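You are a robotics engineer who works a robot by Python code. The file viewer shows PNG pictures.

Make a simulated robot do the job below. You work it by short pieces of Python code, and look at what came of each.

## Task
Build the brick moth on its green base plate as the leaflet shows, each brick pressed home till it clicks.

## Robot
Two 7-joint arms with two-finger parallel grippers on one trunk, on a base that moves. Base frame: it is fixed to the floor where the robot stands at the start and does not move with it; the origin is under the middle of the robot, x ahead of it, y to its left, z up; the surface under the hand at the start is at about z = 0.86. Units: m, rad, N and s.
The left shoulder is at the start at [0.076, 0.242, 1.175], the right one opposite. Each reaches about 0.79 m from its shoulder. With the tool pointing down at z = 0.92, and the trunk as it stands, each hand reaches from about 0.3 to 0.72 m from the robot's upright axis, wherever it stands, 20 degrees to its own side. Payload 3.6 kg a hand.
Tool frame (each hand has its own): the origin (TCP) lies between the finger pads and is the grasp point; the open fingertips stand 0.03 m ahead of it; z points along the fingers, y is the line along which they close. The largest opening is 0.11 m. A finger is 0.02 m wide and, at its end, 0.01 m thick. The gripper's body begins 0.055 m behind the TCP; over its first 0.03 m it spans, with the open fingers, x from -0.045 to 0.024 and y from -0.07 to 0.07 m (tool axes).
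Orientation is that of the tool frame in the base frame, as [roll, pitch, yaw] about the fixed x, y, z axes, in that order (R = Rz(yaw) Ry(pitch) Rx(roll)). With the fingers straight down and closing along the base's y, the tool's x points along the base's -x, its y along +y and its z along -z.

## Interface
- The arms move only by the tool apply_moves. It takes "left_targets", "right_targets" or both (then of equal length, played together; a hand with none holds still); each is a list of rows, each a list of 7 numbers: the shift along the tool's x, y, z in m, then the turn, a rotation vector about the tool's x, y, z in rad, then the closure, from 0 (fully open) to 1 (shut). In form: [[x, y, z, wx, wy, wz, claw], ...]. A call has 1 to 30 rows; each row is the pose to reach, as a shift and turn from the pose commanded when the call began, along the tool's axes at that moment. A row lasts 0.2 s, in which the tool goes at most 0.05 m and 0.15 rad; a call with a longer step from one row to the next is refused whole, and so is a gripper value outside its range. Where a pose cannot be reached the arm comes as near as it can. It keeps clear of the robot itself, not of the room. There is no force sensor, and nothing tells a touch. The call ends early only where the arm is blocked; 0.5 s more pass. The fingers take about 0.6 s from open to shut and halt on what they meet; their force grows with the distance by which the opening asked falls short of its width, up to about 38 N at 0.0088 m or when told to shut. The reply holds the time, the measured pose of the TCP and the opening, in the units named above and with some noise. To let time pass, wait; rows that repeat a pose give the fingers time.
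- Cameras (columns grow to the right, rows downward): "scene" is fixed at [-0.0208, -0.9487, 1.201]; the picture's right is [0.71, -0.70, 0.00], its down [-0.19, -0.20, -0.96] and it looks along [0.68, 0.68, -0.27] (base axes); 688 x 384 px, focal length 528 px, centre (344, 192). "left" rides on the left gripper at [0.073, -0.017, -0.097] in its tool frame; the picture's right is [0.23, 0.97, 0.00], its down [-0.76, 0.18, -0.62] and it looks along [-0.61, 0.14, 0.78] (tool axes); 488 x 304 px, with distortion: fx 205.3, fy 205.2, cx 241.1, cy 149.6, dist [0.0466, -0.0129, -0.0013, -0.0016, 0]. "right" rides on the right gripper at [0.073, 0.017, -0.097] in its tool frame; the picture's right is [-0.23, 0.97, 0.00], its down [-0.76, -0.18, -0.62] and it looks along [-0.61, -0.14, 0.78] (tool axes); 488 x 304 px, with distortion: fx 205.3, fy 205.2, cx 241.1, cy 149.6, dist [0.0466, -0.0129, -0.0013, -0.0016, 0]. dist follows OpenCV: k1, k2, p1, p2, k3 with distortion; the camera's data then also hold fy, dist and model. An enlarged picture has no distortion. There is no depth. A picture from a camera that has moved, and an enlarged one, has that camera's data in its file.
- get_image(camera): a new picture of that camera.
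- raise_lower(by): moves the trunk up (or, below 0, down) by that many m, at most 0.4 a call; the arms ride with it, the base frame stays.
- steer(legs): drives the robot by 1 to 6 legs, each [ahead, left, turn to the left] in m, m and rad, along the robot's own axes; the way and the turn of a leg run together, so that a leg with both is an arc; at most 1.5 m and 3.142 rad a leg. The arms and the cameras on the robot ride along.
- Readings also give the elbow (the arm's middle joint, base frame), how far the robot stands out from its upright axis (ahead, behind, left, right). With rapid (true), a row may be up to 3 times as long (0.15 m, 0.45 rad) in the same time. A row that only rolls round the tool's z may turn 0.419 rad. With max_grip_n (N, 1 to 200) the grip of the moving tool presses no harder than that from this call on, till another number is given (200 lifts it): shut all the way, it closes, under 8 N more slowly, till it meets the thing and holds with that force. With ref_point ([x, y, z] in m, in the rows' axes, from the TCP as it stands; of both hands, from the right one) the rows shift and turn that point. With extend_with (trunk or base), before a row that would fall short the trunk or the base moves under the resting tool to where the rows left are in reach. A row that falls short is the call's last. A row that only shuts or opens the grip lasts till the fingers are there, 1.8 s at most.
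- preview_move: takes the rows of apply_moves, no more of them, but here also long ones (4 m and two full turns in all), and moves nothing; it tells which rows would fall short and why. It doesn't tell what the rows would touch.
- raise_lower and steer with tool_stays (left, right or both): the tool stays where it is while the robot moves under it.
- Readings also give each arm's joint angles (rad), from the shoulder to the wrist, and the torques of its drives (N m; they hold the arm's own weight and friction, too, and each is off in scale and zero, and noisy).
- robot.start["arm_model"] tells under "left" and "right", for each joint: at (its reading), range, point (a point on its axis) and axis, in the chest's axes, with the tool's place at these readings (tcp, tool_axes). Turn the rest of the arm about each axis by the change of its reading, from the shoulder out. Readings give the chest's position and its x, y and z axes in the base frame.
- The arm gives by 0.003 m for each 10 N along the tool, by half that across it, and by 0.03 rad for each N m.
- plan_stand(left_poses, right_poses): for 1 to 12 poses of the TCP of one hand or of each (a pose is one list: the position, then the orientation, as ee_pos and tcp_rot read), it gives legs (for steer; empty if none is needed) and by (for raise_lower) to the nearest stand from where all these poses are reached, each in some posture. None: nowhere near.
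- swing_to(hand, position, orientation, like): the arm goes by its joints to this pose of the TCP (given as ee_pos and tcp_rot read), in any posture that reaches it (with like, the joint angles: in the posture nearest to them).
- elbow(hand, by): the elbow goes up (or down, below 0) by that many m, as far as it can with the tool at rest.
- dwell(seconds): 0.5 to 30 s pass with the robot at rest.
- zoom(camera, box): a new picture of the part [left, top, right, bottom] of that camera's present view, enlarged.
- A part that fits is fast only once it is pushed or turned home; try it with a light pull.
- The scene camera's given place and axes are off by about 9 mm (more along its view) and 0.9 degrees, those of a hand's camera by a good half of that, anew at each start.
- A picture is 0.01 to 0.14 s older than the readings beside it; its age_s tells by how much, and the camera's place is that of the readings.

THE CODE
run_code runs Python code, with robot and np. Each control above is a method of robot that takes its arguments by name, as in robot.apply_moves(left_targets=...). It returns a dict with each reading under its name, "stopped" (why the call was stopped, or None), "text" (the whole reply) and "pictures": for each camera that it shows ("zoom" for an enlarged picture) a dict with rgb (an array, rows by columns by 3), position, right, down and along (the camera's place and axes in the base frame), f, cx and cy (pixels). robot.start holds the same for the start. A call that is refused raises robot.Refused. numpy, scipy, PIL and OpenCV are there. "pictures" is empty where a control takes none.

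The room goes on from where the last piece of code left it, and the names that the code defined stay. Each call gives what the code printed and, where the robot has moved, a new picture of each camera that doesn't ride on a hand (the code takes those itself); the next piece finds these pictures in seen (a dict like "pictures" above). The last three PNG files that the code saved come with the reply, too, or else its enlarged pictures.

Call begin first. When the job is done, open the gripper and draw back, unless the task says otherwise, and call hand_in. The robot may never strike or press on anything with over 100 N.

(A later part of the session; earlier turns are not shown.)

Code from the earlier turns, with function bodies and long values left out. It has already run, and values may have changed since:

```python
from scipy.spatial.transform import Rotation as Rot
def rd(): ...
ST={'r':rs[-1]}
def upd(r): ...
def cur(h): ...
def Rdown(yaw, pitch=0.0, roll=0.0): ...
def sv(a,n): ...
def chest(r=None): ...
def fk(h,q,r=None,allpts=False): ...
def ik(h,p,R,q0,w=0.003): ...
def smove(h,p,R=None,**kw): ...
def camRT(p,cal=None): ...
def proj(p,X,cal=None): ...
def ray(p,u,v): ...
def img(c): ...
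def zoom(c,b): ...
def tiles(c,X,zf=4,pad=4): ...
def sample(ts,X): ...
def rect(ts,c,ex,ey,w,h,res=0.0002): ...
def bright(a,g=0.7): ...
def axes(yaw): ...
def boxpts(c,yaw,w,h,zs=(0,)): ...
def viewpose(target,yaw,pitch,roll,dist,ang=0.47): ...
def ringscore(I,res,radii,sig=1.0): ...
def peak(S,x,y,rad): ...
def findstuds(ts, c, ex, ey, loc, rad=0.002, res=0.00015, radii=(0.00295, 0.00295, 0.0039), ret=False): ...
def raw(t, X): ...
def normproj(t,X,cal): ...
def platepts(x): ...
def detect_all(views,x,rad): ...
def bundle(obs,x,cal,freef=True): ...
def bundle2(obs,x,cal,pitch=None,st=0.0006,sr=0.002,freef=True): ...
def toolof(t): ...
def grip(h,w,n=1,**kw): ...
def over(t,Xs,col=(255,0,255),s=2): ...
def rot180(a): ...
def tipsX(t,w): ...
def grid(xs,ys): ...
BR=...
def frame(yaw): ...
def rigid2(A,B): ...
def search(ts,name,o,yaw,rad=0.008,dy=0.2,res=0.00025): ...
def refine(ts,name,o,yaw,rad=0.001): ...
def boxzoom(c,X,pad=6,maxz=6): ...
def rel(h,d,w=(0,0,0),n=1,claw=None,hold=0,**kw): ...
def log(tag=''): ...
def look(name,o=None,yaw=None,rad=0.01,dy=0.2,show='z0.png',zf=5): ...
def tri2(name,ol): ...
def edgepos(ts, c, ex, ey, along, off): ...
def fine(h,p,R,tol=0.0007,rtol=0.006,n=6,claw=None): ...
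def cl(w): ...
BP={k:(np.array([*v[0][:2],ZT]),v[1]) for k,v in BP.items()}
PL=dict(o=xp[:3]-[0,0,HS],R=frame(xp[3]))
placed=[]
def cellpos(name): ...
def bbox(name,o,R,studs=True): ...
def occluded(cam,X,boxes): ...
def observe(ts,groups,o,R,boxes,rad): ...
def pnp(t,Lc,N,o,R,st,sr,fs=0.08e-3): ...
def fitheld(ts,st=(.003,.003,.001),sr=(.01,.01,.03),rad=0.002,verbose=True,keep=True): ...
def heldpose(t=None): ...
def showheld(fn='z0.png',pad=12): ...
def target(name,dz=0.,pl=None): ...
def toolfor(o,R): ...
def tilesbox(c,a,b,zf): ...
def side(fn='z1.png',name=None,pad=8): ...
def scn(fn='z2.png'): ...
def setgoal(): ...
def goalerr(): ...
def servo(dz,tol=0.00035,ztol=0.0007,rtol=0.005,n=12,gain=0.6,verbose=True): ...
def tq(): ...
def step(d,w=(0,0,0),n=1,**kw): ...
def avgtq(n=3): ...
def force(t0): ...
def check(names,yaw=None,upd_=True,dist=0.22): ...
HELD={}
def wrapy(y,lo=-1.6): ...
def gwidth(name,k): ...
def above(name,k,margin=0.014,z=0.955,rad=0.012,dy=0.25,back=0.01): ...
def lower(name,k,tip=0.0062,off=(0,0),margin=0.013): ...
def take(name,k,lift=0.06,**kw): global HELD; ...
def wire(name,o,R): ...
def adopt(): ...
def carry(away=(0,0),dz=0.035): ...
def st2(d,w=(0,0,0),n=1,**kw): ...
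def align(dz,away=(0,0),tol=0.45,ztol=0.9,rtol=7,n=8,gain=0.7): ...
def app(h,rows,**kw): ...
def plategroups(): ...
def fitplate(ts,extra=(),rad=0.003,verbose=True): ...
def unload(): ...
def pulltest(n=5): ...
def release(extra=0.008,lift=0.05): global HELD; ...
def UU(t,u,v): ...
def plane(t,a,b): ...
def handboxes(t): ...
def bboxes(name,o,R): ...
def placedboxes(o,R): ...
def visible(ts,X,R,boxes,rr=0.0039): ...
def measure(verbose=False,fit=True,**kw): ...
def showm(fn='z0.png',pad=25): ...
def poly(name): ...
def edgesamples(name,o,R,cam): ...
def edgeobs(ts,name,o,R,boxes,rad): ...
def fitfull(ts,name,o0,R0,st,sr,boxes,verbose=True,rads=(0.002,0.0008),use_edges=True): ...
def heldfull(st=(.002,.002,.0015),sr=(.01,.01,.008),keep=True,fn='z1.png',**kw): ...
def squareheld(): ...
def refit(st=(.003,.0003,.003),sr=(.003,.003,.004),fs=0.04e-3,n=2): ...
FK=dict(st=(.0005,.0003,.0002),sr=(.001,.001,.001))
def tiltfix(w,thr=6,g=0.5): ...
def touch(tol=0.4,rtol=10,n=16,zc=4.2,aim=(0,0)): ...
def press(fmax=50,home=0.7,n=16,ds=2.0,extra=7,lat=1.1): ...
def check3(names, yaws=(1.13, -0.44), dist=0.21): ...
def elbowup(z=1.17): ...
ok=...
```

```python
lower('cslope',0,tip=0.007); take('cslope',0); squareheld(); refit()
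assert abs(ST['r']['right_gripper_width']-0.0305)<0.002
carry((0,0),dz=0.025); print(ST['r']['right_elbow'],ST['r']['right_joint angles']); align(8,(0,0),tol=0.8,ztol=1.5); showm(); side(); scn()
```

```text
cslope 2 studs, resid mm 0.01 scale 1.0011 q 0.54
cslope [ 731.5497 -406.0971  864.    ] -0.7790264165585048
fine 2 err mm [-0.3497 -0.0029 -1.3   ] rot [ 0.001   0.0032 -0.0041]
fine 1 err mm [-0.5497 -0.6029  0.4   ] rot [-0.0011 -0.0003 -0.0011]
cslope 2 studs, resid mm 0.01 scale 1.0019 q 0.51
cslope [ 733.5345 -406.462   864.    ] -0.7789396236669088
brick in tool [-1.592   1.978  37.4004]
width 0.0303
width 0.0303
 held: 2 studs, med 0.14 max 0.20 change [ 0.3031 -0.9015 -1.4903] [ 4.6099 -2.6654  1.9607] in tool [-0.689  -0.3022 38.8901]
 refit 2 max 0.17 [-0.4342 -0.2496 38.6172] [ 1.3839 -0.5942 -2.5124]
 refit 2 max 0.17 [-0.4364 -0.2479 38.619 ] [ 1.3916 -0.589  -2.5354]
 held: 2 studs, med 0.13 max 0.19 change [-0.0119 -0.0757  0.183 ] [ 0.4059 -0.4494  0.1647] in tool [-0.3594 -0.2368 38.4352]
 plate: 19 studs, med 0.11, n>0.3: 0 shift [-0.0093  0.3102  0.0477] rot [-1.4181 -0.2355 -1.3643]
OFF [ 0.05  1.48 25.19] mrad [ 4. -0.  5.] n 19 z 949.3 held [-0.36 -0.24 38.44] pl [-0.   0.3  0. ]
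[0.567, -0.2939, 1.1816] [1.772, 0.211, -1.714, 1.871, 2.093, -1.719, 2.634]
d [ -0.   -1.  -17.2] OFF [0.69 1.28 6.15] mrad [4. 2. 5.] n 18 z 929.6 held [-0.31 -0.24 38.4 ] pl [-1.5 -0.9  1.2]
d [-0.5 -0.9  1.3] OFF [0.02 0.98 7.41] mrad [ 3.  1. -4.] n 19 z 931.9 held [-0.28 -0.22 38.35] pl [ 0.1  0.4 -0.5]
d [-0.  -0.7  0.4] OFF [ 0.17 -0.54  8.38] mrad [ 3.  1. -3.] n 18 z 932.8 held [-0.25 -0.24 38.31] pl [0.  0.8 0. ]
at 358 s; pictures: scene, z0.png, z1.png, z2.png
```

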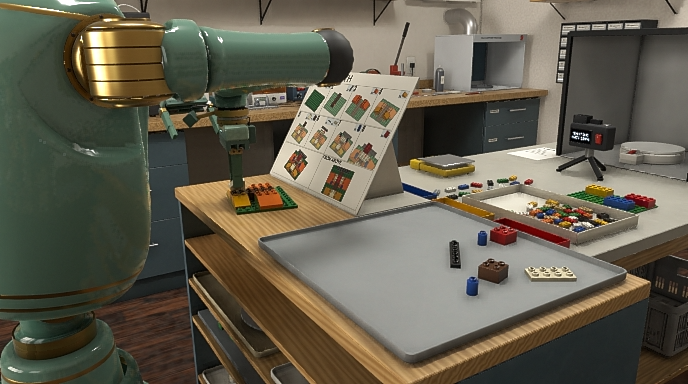

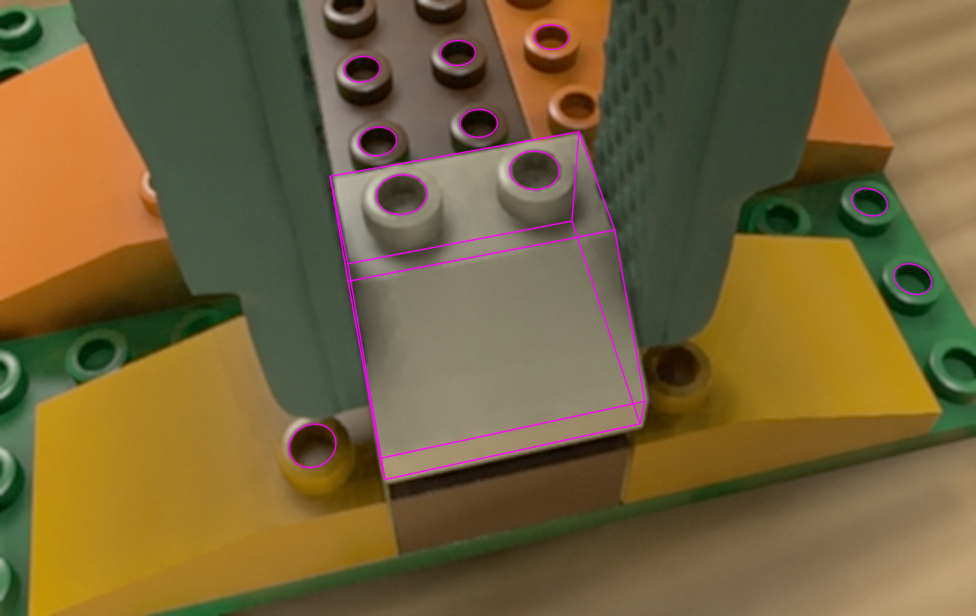

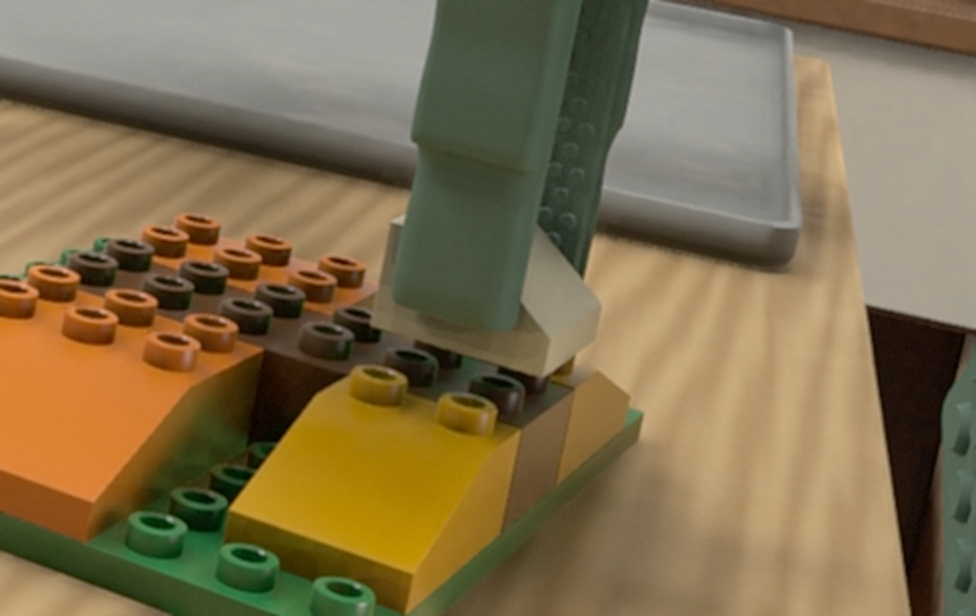

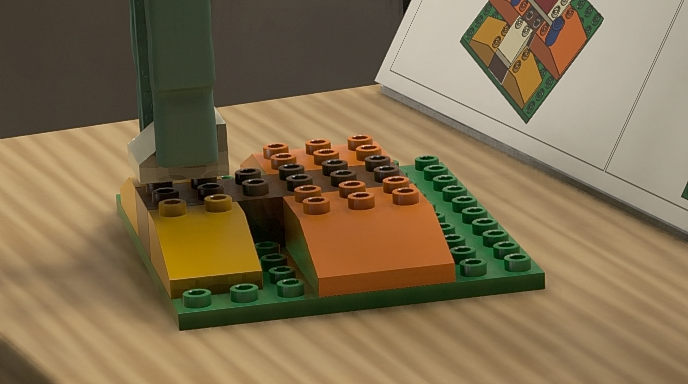

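```python
GAP=0.0002
for hs in (0.004,0.0034):
    HS=hs; heldfull(st=(.002,.002,.002),sr=(.05,.05,.05),keep=False)
HS=0.004
t=boxzoom('right',np.vstack(wire('cslope',*heldpose())),4); sv(rot180(over(t,[])),'z0.png')
```

```text
fit cslope: studs 2 max 0.05; edges 90 med 0.05; change [  0.04  -1.32   1.1  -30.95  -6.71  -5.27]
  in tool [ 1.0747 -0.2827 37.2053] tilt [ 8.6576 29.8876  2.5943]
 fit cslope: studs 2 max 0.09; edges 85 med 0.05; change [ -0.34  -1.91   2.15 -44.63  10.75   2.75]
  in tool [ 1.6689  0.1022 36.1608] tilt [-8.7782 43.596  -5.421 ]
at 358 s; pictures: z1.png, z0.png
```

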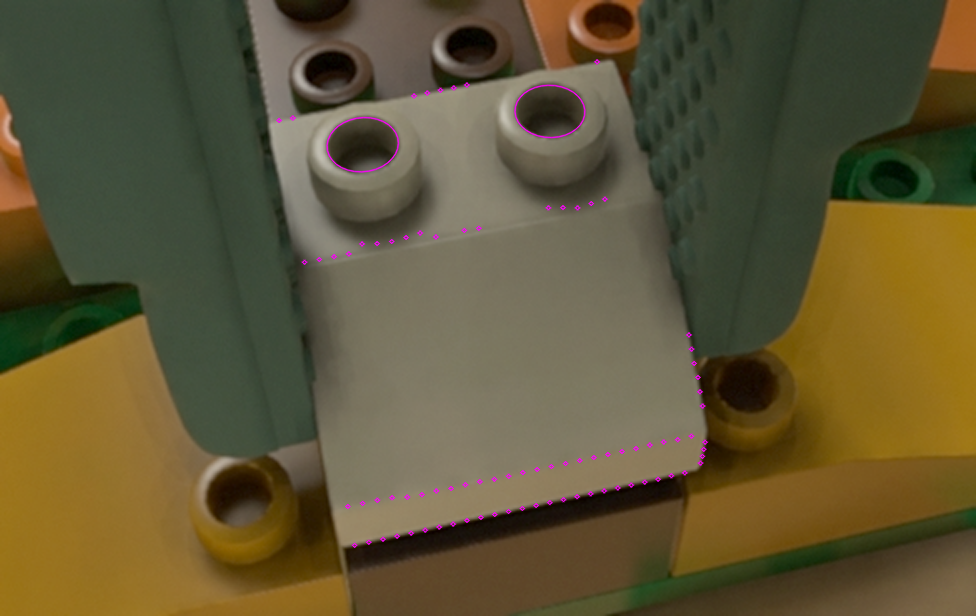

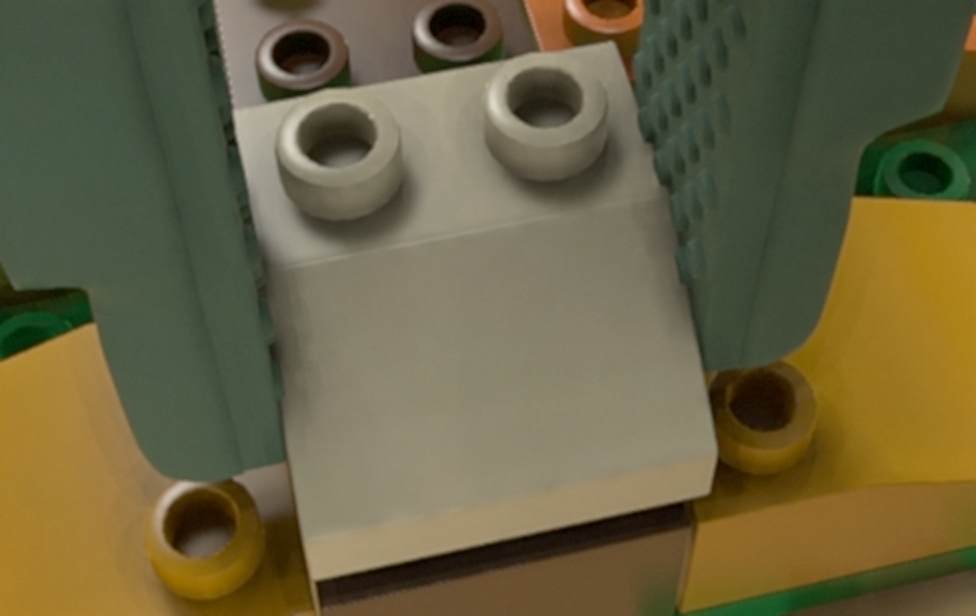

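```python
ts=tiles('right',np.vstack(wire('cslope',*heldpose())),6); o,R=heldpose(ts[0]); b=BR['cslope']; top=o+R[:,2]*(b['h']+HS)
Js=[]
for rad in (0.002,0.0008):
    f,J=findstuds(ts,top,R[:,0],R[:,1],b['st'],rad=rad,res=0.00005,ret=True); print([(k,np.round(R.T@(X-top)*1000,2),round(q,2)) for k,X,q in f]); Js.append(J)
    f=findstuds(ts,top,R[:,0],R[:,1],b['st'],rad=rad,res=0.0001); print([(k,np.round(R.T@(X-top)*1000,2),round(q,2)) for k,X,q in f])
sv(Js[0],'z0.png')
```

```text
[(0, array([-8.05,  7.95, -0.  ]), np.float64(0.7)), (1, array([8.2 , 7.95, 0.  ]), np.float64(0.81))]
[(0, array([-8.08,  8.02, -0.  ]), np.float64(0.58)), (1, array([ 8.17,  8.  , -0.  ]), np.float64(0.6))]
[(0, array([-8.05,  7.95, -0.  ]), np.float64(0.5)), (1, array([8.2 , 7.95, 0.  ]), np.float64(0.57))]
[(0, array([-8.08,  8.02, -0.  ]), np.float64(0.38)), (1, array([ 8.17,  8.  , -0.  ]), np.float64(0.39))]
at 358 s; pictures: z0.png
```

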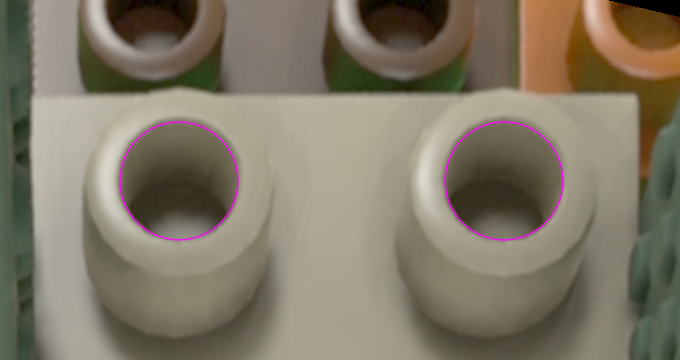

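```python
_pnp=pnp
def t2b(s): return np.abs(np.round(HELD['R']).T@np.array(s))
_fitheld=fitheld
def fitheld(ts,st=(.003,.003,.001),sr=(.01,.01,.03),**kw): return _fitheld(ts,st=t2b(st),sr=t2b(sr),**kw)
_refit=refit
def refit(st=(.003,.0003,.003),sr=(.003,.003,.004),**kw): return _refit(st=t2b(st),sr=t2b(sr),**kw)
squareheld(); HELD['o']=np.array([0.0005,0,0.037]); refit()
measure(True,**FK); adopt()
print(align(6,(0,0),tol=0.5,ztol=1.2)); ok=touch(zc=4.4); showm(); side(); scn()
```

```text
refit 2 max 0.01 [ 0.8355 -0.0415 36.925 ] [ 0.5041 -0.0086 -1.3075]
 refit 2 max 0.01 [ 0.8412 -0.0416 36.9173] [ 0.5162 -0.0088 -1.3351]
 held: 2 studs, med 0.02 max 0.02 change [ 0.0088 -0.0165  0.0033] [ 0.0022 -0.0248  0.0316] in tool [ 0.8548 -0.0504 36.9178]
 plate: 18 studs, med 0.10, n>0.3: 1 shift [-0.0033 -0.0182  0.0384] rot [-0.7613 -2.1485  0.1433]
OFF [-0.02 -1.62  9.76] mrad [ 2.  3. -5.] n 18 z 932.8 held [ 0.85 -0.05 36.92] pl [-0. -0.  0.]
d [ 0.   1.1 -3.8] OFF [ 0.68 -1.09  6.38] mrad [-1. -2.  4.] n 16 z 929.1 held [ 0.85 -0.05 36.92] pl [ 1.6 -0.6 -0.2]
d [-0.5  0.8 -0.3] OFF [ 0.79 -0.16  6.36] mrad [-1. -2.  4.] n 16 z 928.7 held [ 0.85 -0.04 36.92] pl [-0.7  1.6 -0.5]
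d [-0.6  0.1 -0.2] OFF [0.36 0.   5.87] mrad [-1. -2.  3.] n 16 z 928.1 held [ 0.85 -0.06 36.92] pl [-0.8 -1.1  0.5]
True
d [-0.2 -0.  -2. ] OFF [-0.19  0.13  4.53] mrad [-1. -2. -5.] n 16 z 926.9 held [ 0.86 -0.06 36.92] pl [-0.4 -1.5  0.1]
d [ 0.1 -0.1 -1.2] OFF [0.08 0.14 3.61] mrad [-1. -1. -3.] n 15 z 926.4 held [ 0.85 -0.05 36.92] pl [0.5 1.8 0.1]
touch ok, F [ 0.9 -0.5 -2.3]
at 362 s; pictures: scene, z0.png, z1.png, z2.png
```

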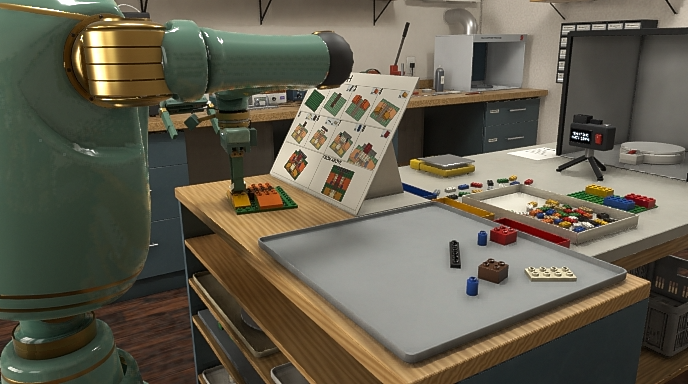

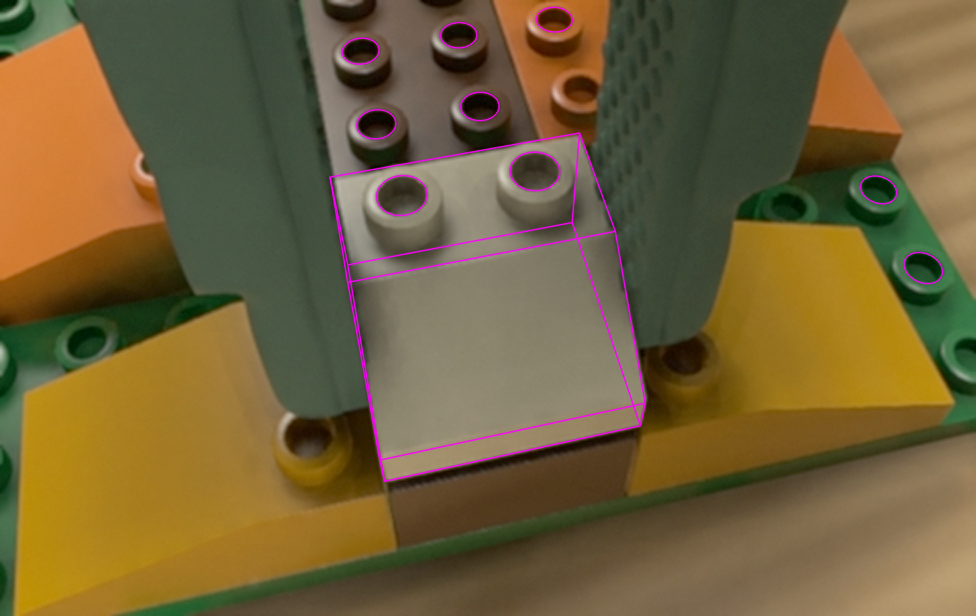

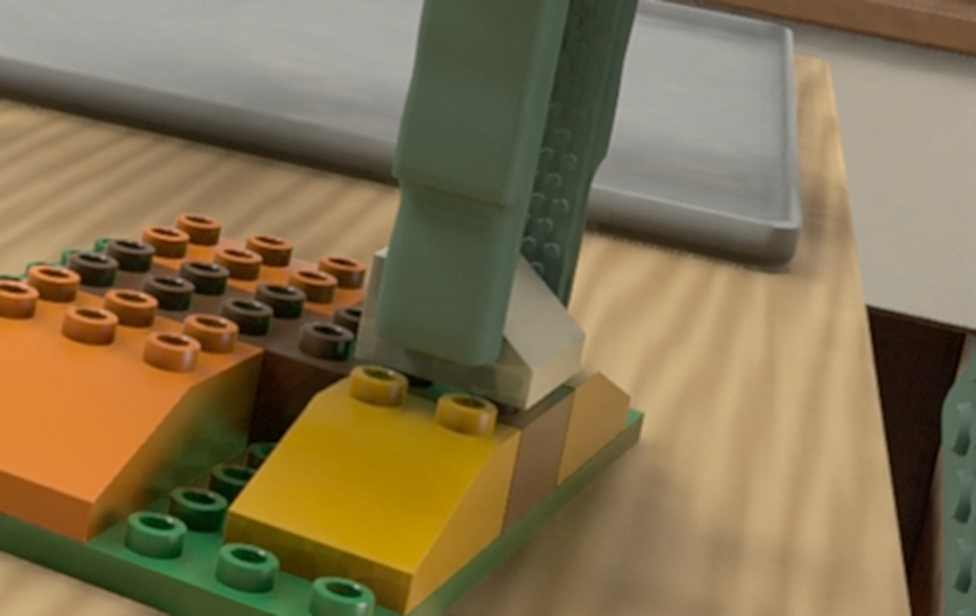

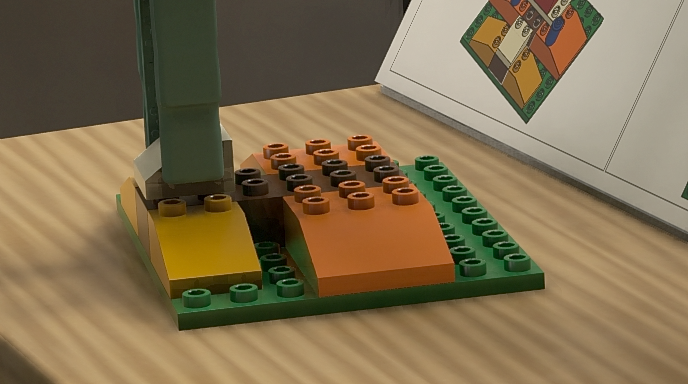

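```python
ok=press(fmax=32,home=1.0,ds=1.7,extra=9); print(ok); side(); scn()
if ok:
    unload()
    if pulltest(): release(0.012); ts=check3(placed); side('z1.png','cslope'); scn()
```

```text
d [ 0.   0.  -1.7] OFF [0.1  0.16 3.34] mrad [-1.  1. -2.] n 15 z 925.8 held [ 0.83 -0.06 36.93] pl [-0.  -0.   0.1]
      F [ 1.2 -0.6 -5.1]
d [ 0.   0.  -1.7] OFF [0.09 0.13 3.07] mrad [ 1.  1. -3.] n 15 z 925.5 held [ 0.84 -0.04 36.93] pl [-0.5 -0.9  0. ]
      F [ 0.3 -2.3 -7.7]
d [ 0.   0.  -1.7] OFF [0.07 0.16 2.85] mrad [ 1.  1. -3.] n 15 z 925.3 held [ 0.83 -0.05 36.94] pl [ 0. -0. -0.]
      F [  0.7  -1.  -10.2]
d [ 0.   0.  -1.7] OFF [0.13 0.09 0.67] mrad [ 6.  1. -1.] n 13 z 922.8 held [ 0.81 -0.05 36.93] pl [ 0.8 -0.6 -0.5]
      F [-0.6 -1.5 -9.8]
d [ 0.   0.  -1.7] OFF [0.12 0.12 0.16] mrad [ 3.  2. -2.] n 14 z 922.6 held [ 0.85 -0.06 36.94] pl [ 0.  -0.  -0.2]
      F [ -1.1  -2.4 -13. ]
d [ 0.   0.  -1.7] OFF [0.11 0.12 0.12] mrad [ 4.  3. -2.] n 14 z 922.5 held [ 0.85 -0.06 36.93] pl [-0.   0.  -0.2]
      F [ -1.5  -2.6 -15. ]
d [ 0.   0.  -1.7] OFF [0.11 0.11 0.11] mrad [ 4.  2. -2.] n 14 z 922.5 held [ 0.85 -0.06 36.93] pl [-0.1 -0.  -0.2]
      F [ -1.9  -2.4 -17.4]
d [ 0.   0.  -1.7] OFF [0.09 0.1  0.1 ] mrad [ 4.  2. -2.] n 14 z 922.5 held [ 0.85 -0.07 36.93] pl [ 0.  -0.  -0.2]
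      F [ -3.5  -2.8 -26.9]
True
d [0.  0.  8.1] OFF [0.11 0.13 0.16] mrad [ 3.  2. -2.] n 14 z 922.6 held [ 0.84 -0.05 36.92] pl [ 0.  -0.  -0.2]
      F [ 0.7 -0.1 -5.7]
d [0.  0.  1.7] OFF [0.11 0.13 0.16] mrad [ 3.  2. -2.] n 14 z 922.6 held [ 0.85 -0.05 36.92] pl [-0.  -0.  -0.2]
      rise 0.0 F [ 1.4  0.2 -2.5]
d [0.  0.  1.7] OFF [0.12 0.07 0.19] mrad [ 4.  2. -2.] n 13 z 922.3 held [ 0.85 -0.05 36.92] pl [ 1.1 -0.1  0.3]
      rise -0.3 F [ 0.8 -0.1  0.9]
d [0.  0.  1.7] OFF [0.14 0.08 0.08] mrad [ 6.  2. -1.] n 12 z 924.7 held [ 0.84 -0.06 36.92] pl [-2.1 -0.4  1.5]
      rise 2.1 F [0.2 0.  1.8]
d [ 0.   0.  -3.3] OFF [0.11 0.1  0.16] mrad [ 4.  2. -1.] n 13 z 922.5 held [ 0.83 -0.06 36.91] pl [ 0.5  1.9 -0.4]
      rise -0.1 F [ 0.3 -0.1 -0. ]
width 0.0443
  brown6  [8, 6] offset mm [-0.03  0.03  0.12] resid 0.06
  or1     [6, 6] offset mm [ 0.02 -0.03  0.2 ] resid 0.03
  or2     [6, 6] offset mm [-0.02 -0.04  0.21] resid 0.07
  yel2    [2] offset mm [ 0.02 -0.32  1.15] resid 0.02
  yel1    [2, 2] offset mm [0.07 0.07 0.41] resid 0.05
  cslope  [2, 2] offset mm [-0.05  0.06  0.34] resid 0.06
plate at [ 0.6052 -0.0244  0.8657] -0.419775172601757
at 379 s; pictures: scene, z1.png, z2.png
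```

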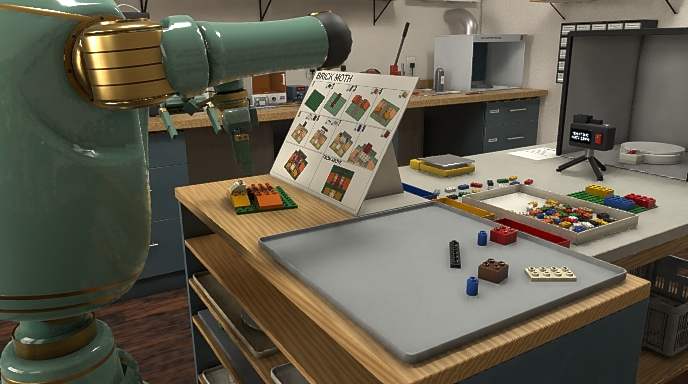

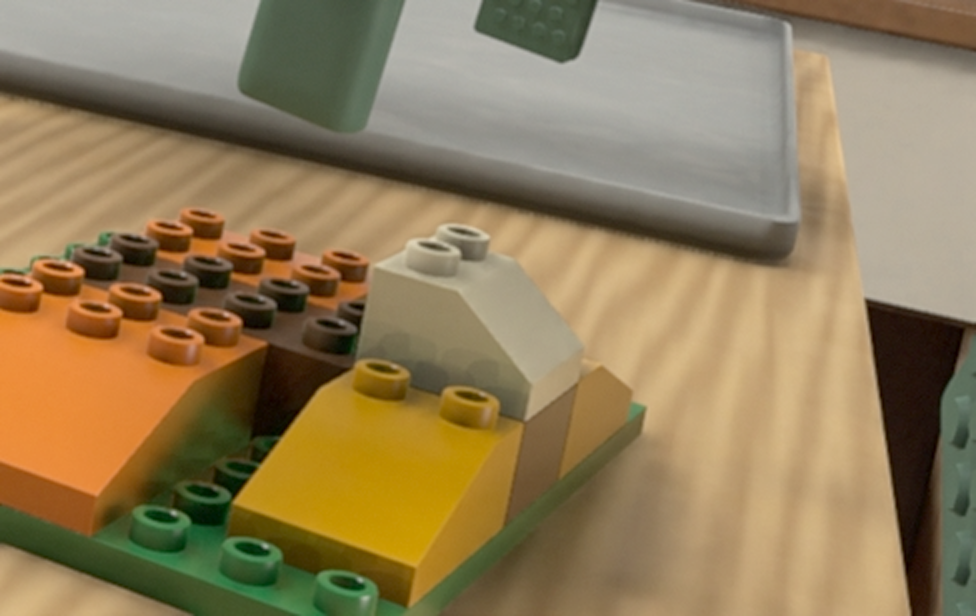

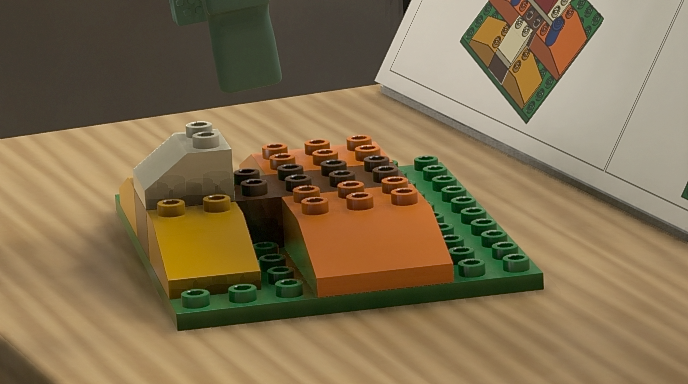

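```python
smove('right',[0.56,-0.3,1.0],Rdown(-0.2),quiet=True); elbowup()
above('brown2',0); print(ST['r']['right_elbow'],ST['r']['right_joint angles'])
o,yw=BP['brown2']; R=frame(yw)
def fingerplan(name,k,margin,off=(0,0),fn='z0.png',pad=30,tip=0.007):
    o,yw=BP[name]; R=frame(yw); Rk=frame(yw+k*np.pi/2); w=(gwidth(name,k)+margin)/2; c=o+R@np.array([*off,0])
    t=boxzoom('right',np.vstack(wire(name,o,R)),pad)
    F_=[c+np.array([[s*w,-.01,tip],[s*w,.01,tip],[s*(w+.0125),.01,tip],[s*(w+.0125),-.01,tip],[s*w,-.01,tip]])@Rk.T for s in(-1,1)]
    sv(rot180(over(t,wire(name,o,R)+F_)),fn)
fingerplan('brown2',0,0.013)
```

```text
brown2 4 studs, resid mm 0.08 scale 0.9940 q 0.45
brown2 [ 604.8571 -595.0891  864.    ] 0.08817019746011207
[0.2968, -0.5731, 1.1717] [1.59, 1.552, -1.51, 1.564, 2.131, -1.803, 0.553]
at 385 s; pictures: scene, z0.png
```

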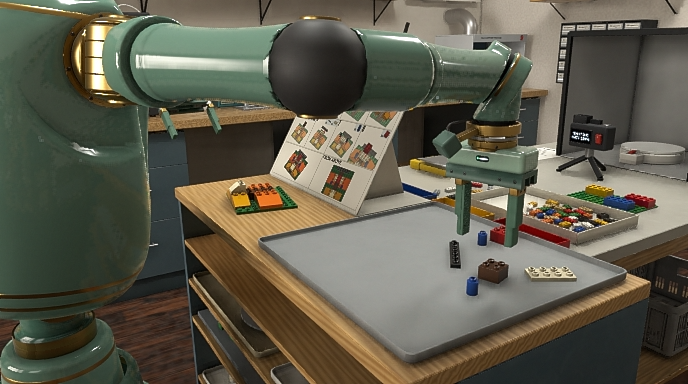

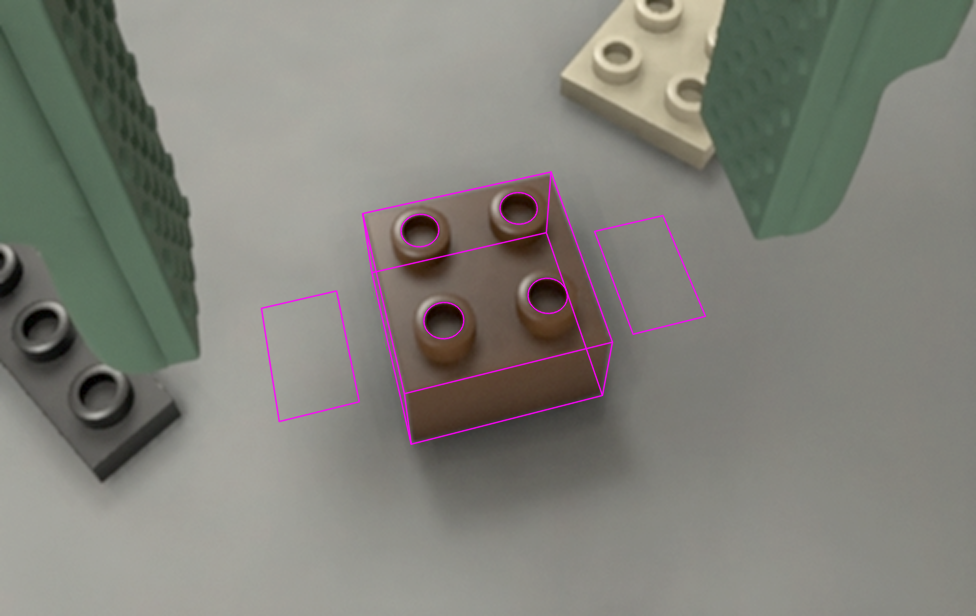

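```python
lower('brown2',0,tip=0.007); take('brown2',0); squareheld(); refit()
assert abs(ST['r']['right_gripper_width']-0.0305)<0.002
def carry(away=(0,0),dz=0.035,zt=0.99):
    name=HELD['name']; p,R=toolfor(*target(name,dz)); p=p+PL['R']@np.array([*away,0])/1000
    p0,R0=cur('right')
    if p0[2]<zt-0.005: rel('right',[0,0,zt-p0[2]],n=3)
    Rm=R0@Rot.from_rotvec(Rot.from_matrix(R0.T@R).as_rotvec()/2).as_matrix()
    smove('right',[0.57,-0.28,zt],Rm,quiet=True); elbowup()
    smove('right',[p[0],p[1],max(zt,p[2])],R,quiet=True); smove('right',p,R,step=0.02,quiet=True); upd(rd())
    measure(True,**FK); adopt(); print(ST['r']['right_elbow'],ST['r']['right_joint angles'])
carry((0,3)); align(25,(0,3),tol=1.2,ztol=2); align(9,(0,2.5),tol=1.2,ztol=1.8); print(align(6,(0,0.2),tol=0.6,ztol=1.2)); ok=touch(zc=4.3); showm(); side(); scn()
```

```text
brown2 4 studs, resid mm 0.05 scale 0.9959 q 0.47
brown2 [ 604.3682 -595.5155  864.    ] 0.09013909871484464
fine 2 err mm [-1.3682 -0.0845  0.6   ] rot [ 0.0005 -0.001   0.0025]
fine 1 err mm [ 0.0318  0.4155 -0.5   ] rot [0.0014 0.0021 0.0005]
brown2 4 studs, resid mm 0.12 scale 0.9879 q 0.46
brown2 [ 604.9963 -595.4705  864.    ] 0.09168464040902603
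brick in tool [-0.6334 -0.4811 36.4981]
width 0.0303
width 0.0303
 held: 4 studs, med 0.02 max 0.03 change [ 0.093   1.2021 -0.2169] [ 1.4517  1.8835 -1.1618] in tool [-1.8359 -0.0934 36.7124]
 refit 4 max 0.03 [-1.7947 -0.0916 36.7011] [-0.2686 -1.8787  1.0802]
 refit 4 max 0.03 [-1.7922 -0.0909 36.6961] [-0.2544 -1.8684  1.1113]
right at [ 0.5689 -0.2837  0.9896] err mm [-1.1 -3.7 -0.4] rot err [0.0012 0.0008 0.0014] w 0.0303 t 396.1
right at [ 0.654  -0.0415  0.9907] err mm [3.7704 2.8857 0.7   ] rot err [-0.0012 -0.0048 -0.0009] w 0.0303 t 398.0
right at [ 0.6472 -0.0436  0.9385] err mm [-3.0296  0.7857  1.1024] rot err [ 0.003   0.0021 -0.0029] w 0.0303 t 399.6
 held: 4 studs, med 0.02 max 0.06 change [-0.0476 -0.0061 -0.0065] [ 0.0542 -0.0314  0.0986] in tool [-1.7874 -0.0437 36.7051]
 plate: 21 studs, med 0.06, n>0.3: 2 shift [ 0.3232 -0.4814 -0.3021] rot [ 8.5685 -1.6912 -2.5543]
OFF [ 0.56  1.71 35.92] mrad [-11.   3.  -0.] n 21 z 938.5 held [-1.79 -0.04 36.71] pl [ 0.3 -0.5 -0.3]
[0.5619, -0.3195, 1.1511] [1.662, 0.305, -1.625, 1.635, 2.075, -1.812, 2.356]
d [ -0.4   0.9 -10.9] OFF [ 0.75  2.06 24.32] mrad [-10.   2.   1.] n 21 z 928.8 held [-1.79 -0.05 36.7 ] pl [ 0.2 -1.5 -0.9]
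d [ -0.5   0.3 -15.3] OFF [0.18 2.65 9.5 ] mrad [-2. -0.  1.] n 20 z 911.7 held [-1.77 -0.06 36.69] pl [1.1 1.7 0.5]
d [-0.1 -1.7 -3.5] OFF [-0.03  1.06  5.35] mrad [-1. -1.  1.] n 20 z 907.4 held [-1.74 -0.05 36.66] pl [-2.9 -1.  -0.1]
d [ 0.  -0.6  0.5] OFF [0.16 1.15 5.14] mrad [-1. -1.  1.] n 20 z 907.4 held [-1.74 -0.05 36.64] pl [-0.2 -0.   0.1]
d [-0.1 -0.7  0.6] OFF [0.39 0.09 5.7 ] mrad [-1. -0.  2.] n 20 z 908.3 held [-1.73 -0.05 36.63] pl [ 1.7 -0.1 -0.4]
True
d [-0.2 -0.1 -2. ] OFF [-0.3  -0.21  4.35] mrad [-0. -1.  1.] n 19 z 907.4 held [-1.74 -0.04 36.62] pl [-0.2  1.  -1.9]
d [ 0.2  0.1 -1.1] OFF [-0.06  0.07  3.66] mrad [-1. -1. -1.] n 19 z 907.0 held [-1.74 -0.04 36.63] pl [-0.3  0.1 -1.6]
touch ok, F [-0.7  0.2 -0.5]
at 406 s; pictures: scene, z0.png, z1.png, z2.png
```

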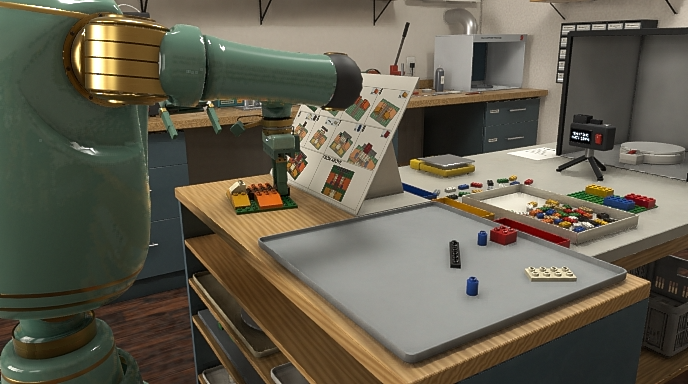

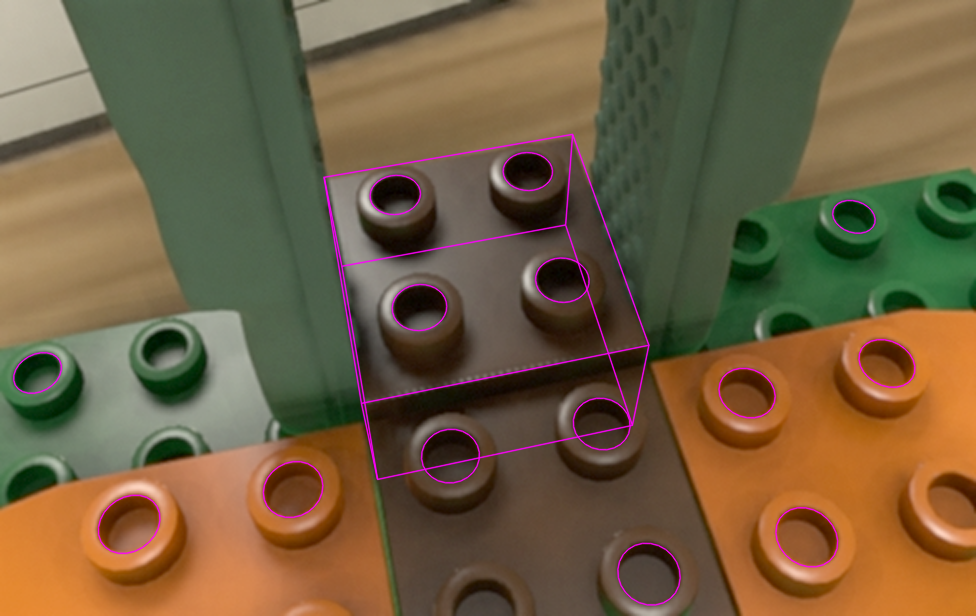

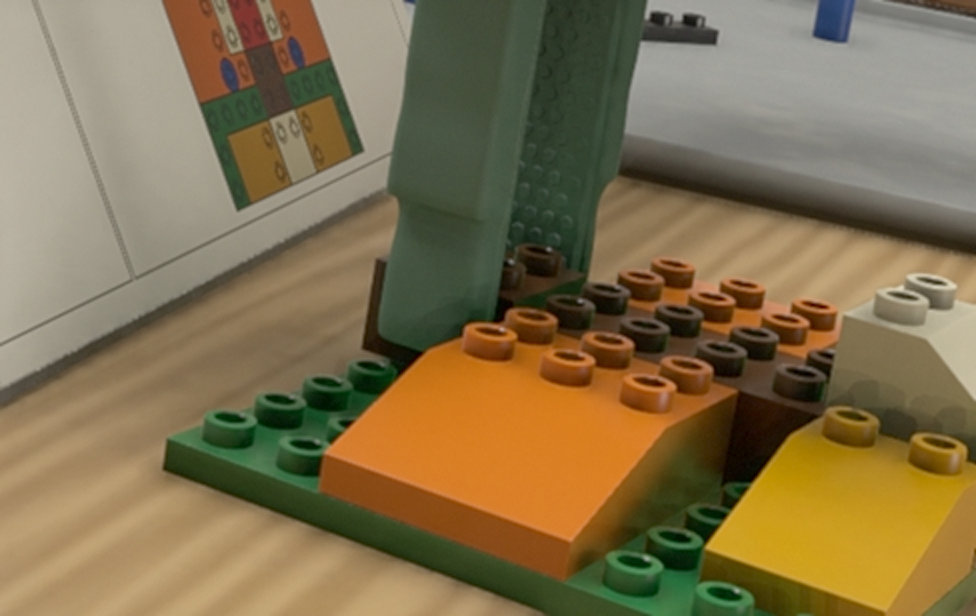

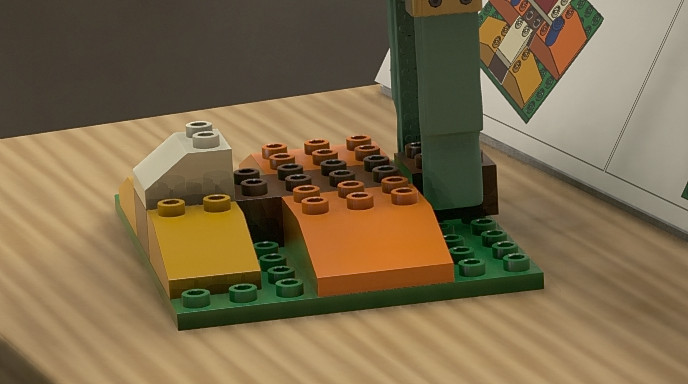

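```python
ok=press(fmax=32,home=1.0,ds=1.7,extra=9); print(ok); side(); scn()
if ok:
    unload()
    if pulltest(): release(0.012); ts=check3(placed); side('z1.png','brown2'); scn()
```

```text
d [ 0.   0.  -1.7] OFF [-0.05  0.05  3.21] mrad [ 2.  2. -1.] n 19 z 907.2 held [-1.76 -0.04 36.62] pl [-0.4 -0.6 -0.4]
      F [ 0.1 -1.5 -4.7]
d [ 0.   0.  -1.7] OFF [-0.06  0.04  2.97] mrad [ 4.  1. -1.] n 19 z 907.0 held [-1.73 -0.05 36.61] pl [ 0.  -0.1 -0.3]
      F [-0.4 -1.8 -7.7]
d [ 0.   0.  -1.7] OFF [-0.06  0.03  2.74] mrad [ 5.  1. -1.] n 19 z 906.8 held [-1.72 -0.05 36.6 ] pl [0.2 0.1 0.4]
      F [-0.5 -1.8 -9.5]
d [ 0.   0.  -1.7] OFF [-0.06  0.02  0.36] mrad [ 5.  2. -1.] n 18 z 902.9 held [-1.71 -0.05 36.6 ] pl [-0.5 -0.1  0.4]
      F [-1.5 -1.5 -9.8]
d [ 0.   0.  -1.7] OFF [-0.06  0.02  0.16] mrad [ 3.  1. -1.] n 18 z 902.9 held [-1.71 -0.05 36.59] pl [0.  0.1 0.5]
      F [ -0.1  -0.4 -11.8]
d [ 0.   0.  -1.7] OFF [-0.07  0.03  0.12] mrad [ 2.  1. -1.] n 18 z 902.9 held [-1.74 -0.04 36.61] pl [-0.1  0.4 -0.4]
      F [ -0.5  -0.4 -16.6]
d [ 0.   0.  -1.7] OFF [-0.06  0.02  0.1 ] mrad [ 1.  1. -1.] n 18 z 902.8 held [-1.72 -0.05 36.6 ] pl [ 0.   0.1 -0.3]
      F [ -1.3  -0.2 -19.4]
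True
d [0.  0.  6.4] OFF [-0.06  0.03  0.1 ] mrad [ 0.  1. -1.] n 18 z 902.8 held [-1.72 -0.04 36.59] pl [ 0.  -0.1 -0.3]
      F [-0.5  0.1 -8.9]
d [0.  0.  1.7] OFF [-0.06  0.03  0.1 ] mrad [ 0.  1. -1.] n 18 z 902.8 held [-1.72 -0.04 36.6 ] pl [-0.1 -0.4 -0.3]
      rise 0.0 F [-0.2 -0.9 -4.2]
d [0.  0.  1.7] OFF [-0.06  0.05  0.1 ] mrad [ 0.  1. -1.] n 18 z 903.0 held [-1.75 -0.05 36.6 ] pl [ 0.7 -0.1 -0.2]
      rise 0.2 F [ 0.2 -0.2  1. ]
d [0.  0.  1.7] OFF [-0.05  0.03  0.08] mrad [-1.  1. -1.] n 18 z 904.7 held [-1.73 -0.05 36.6 ] pl [0.7 0.4 1.9]
      rise 1.9 F [ 0.1 -0.4  1.4]
d [ 0.   0.  -3.1] OFF [-0.06  0.03  0.12] mrad [-0.  0. -1.] n 18 z 903.3 held [-1.73 -0.05 36.59] pl [-0.8 -1.5 -0.1]
      rise 0.5 F [ 0.9  0.4 -0.9]
width 0.0446
right at [ 0.5901 -0.0549  0.9691] err mm [ 0.2648 -2.2902  2.0259] rot err [-0.0007  0.0032 -0.0011] w 0.1045 t 418.0
  brown6  [8, 6] offset mm [-0.03  0.04  0.13] resid 0.05
  or1     [6, 6] offset mm [ 0.04 -0.03  0.24] resid 0.04
  or2     [6, 6] offset mm [-0.03 -0.04  0.22] resid 0.06
  yel2    [2] offset mm [ 0.02 -0.25  0.96] resid 0.02
  yel1    [2, 2] offset mm [0.07 0.06 0.37] resid 0.07
  cslope  [2, 2] offset mm [-0.04  0.05  0.32] resid 0.07
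  brown2  [4, 4] offset mm [-0.06 -0.07  0.1 ] resid 0.06
plate at [ 0.604  -0.0224  0.8657] -0.41860655112978784
at 422 s; pictures: scene, z1.png, z2.png
```

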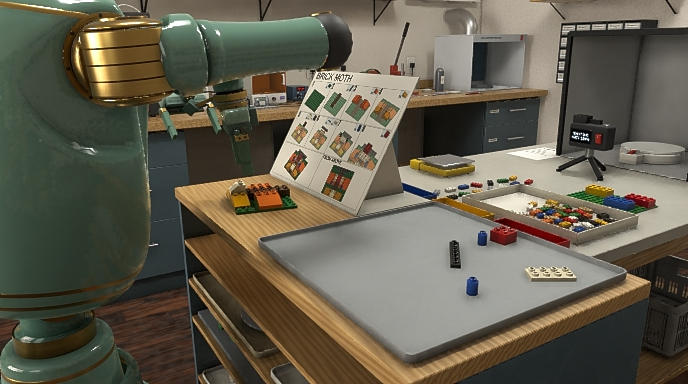

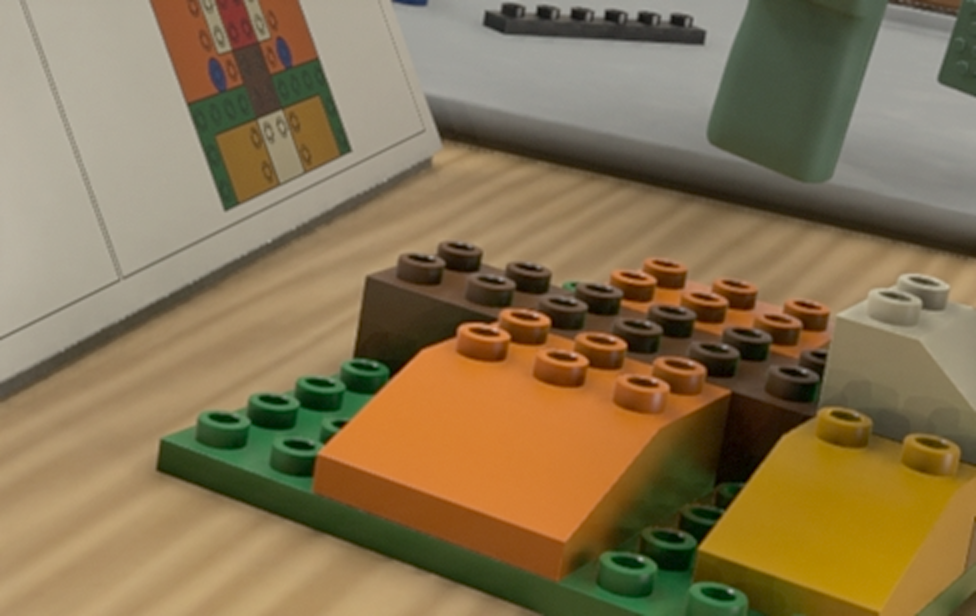

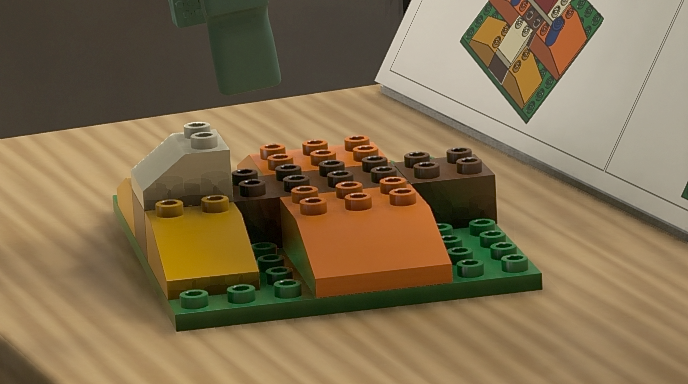

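```python
smove('right',[0.57,-0.3,1.0],Rdown(-0.6),quiet=True); elbowup()
above('black',0,z=0.96); print(ST['r']['right_elbow'],ST['r']['right_joint angles'],ST['r']['right_gripper_width'])
fingerplan('black',0,0.0135,fn='z1.png',pad=40,tip=0.002)
```

```text
black 6 studs, resid mm 0.05 scale 0.9989 q 0.43
black [ 633.9448 -511.2255  864.    ] -0.9357092503004596
[0.3443, -0.5666, 1.1684] [1.702, 1.405, -1.614, 1.689, 2.128, -1.817, 1.822] 0.1095
at 427 s; pictures: scene, z0.png, z1.png
```

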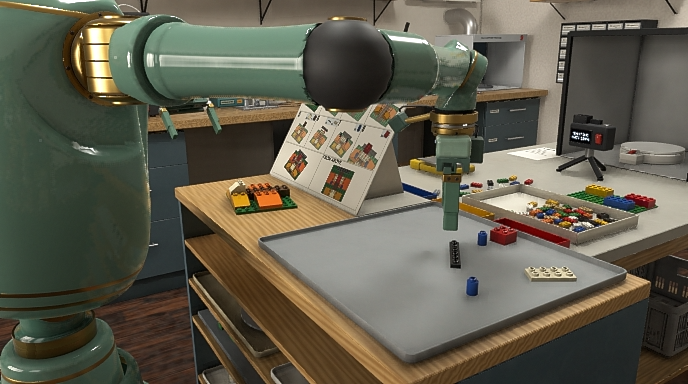

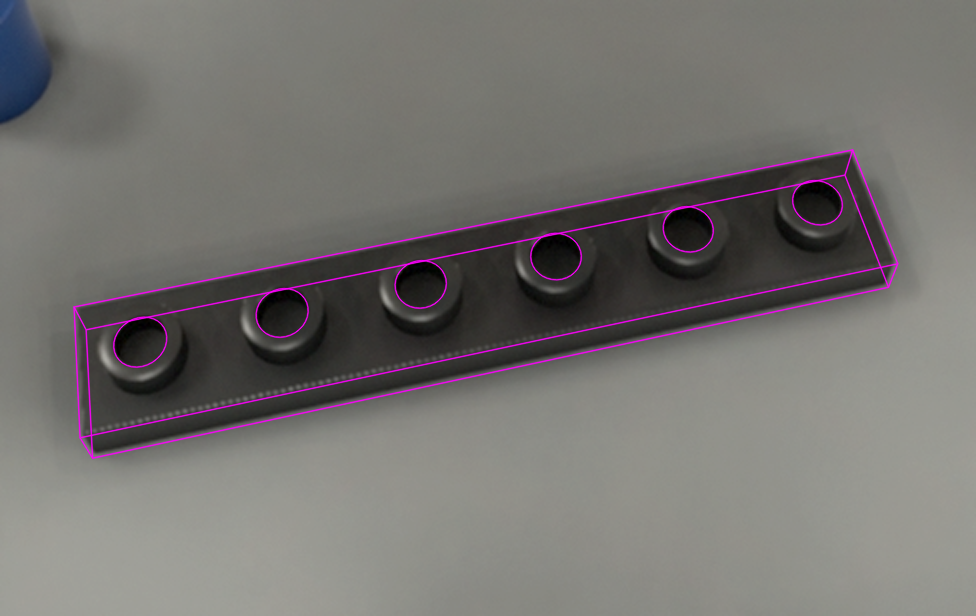

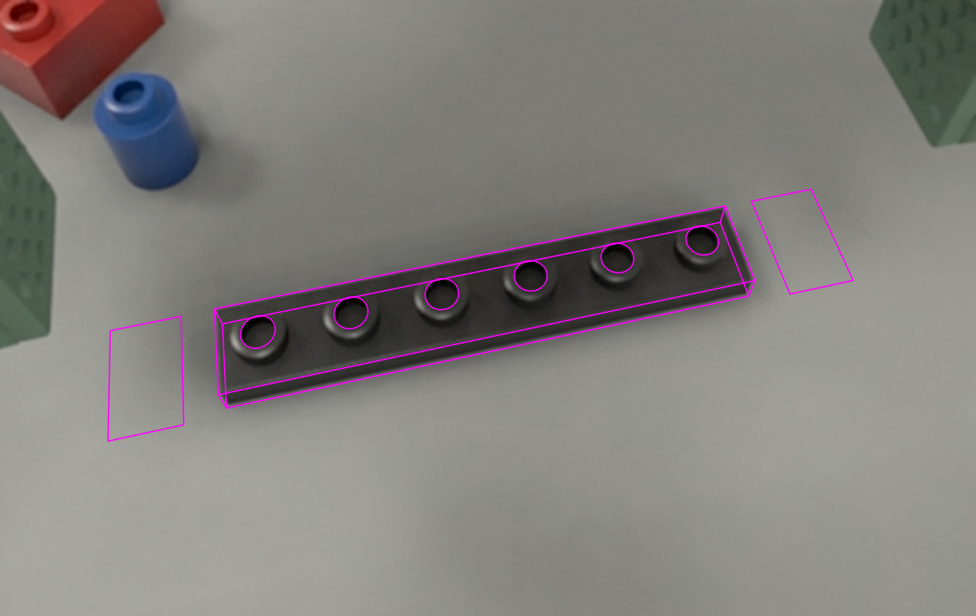

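```python
def intool(name):
    b=BR[name]; o,yw=BP[name]; R=frame(yw); ts=tiles('right',np.vstack(wire(name,o,R)),6,pad=8); p,Rt=toolof(ts[0]); o0,R0=o,R
    for rd_ in (0.003,0.0008):
        Lc,N,Q=observe(ts,[(b['st'],b['h']+HS)],o,R,handboxes(ts[0]),rd_); o,R,e=pnp(ts[0],Lc,N,o0,R0,np.array([.004,.004,.004]),np.array([.004,.004,.03]),0.04e-3)
    d=Rt.T@(o-p); print('in tool',np.round(d*1000,2),'studs',len(e),'max %.2f'%e.max(),'rot',np.round(Rot.from_matrix((Rt.T@R)@np.round(Rt.T@R).T).as_rotvec()*1000),'z read',cur('right')[0][2]); return d,Rt
def trim(name,want,tol=(0.0012,0.0012,0.0005),n=6):
    for i in range(n):
        d,Rt=intool(name); e=d-np.array(want)
        if (np.abs(e)<np.array(tol)).all(): return True
        rel('right',Rt@e*0.75,hold=1)
    return False
lower('black',0,tip=0.003,margin=0.0135); print(trim('black',(0,0,0.0312)))
z=zoom('scene',[400,215,515,290]); sv(z['rgb'],'z2.png')
```

```text
black 6 studs, resid mm 0.23 scale 0.9946 q 0.50
black [ 633.4499 -509.5429  864.    ] -0.934169299302864
fine 2 err mm [-0.1499 -1.2571  1.3   ] rot [-0.0062 -0.0001  0.0036]
fine 5 err mm [-0.5499 -0.3571 -0.3   ] rot [0.0025 0.0051 0.0006]
black 6 studs, resid mm 0.03 scale 0.9998 q 0.66
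black [ 632.7538 -511.2275  864.    ] -0.9362583424138997
brick in tool [-1.1435 -0.8225 32.6969]
in tool [-1.63 -0.08 32.87] studs 6 max 0.03 rot [-4. -6. -0.] z read 0.8967
in tool [-0.84  0.4  31.63] studs 6 max 0.03 rot [-3. -7.  0.] z read 0.8955
True
at 435 s; pictures: scene, z0.png, z2.png
```

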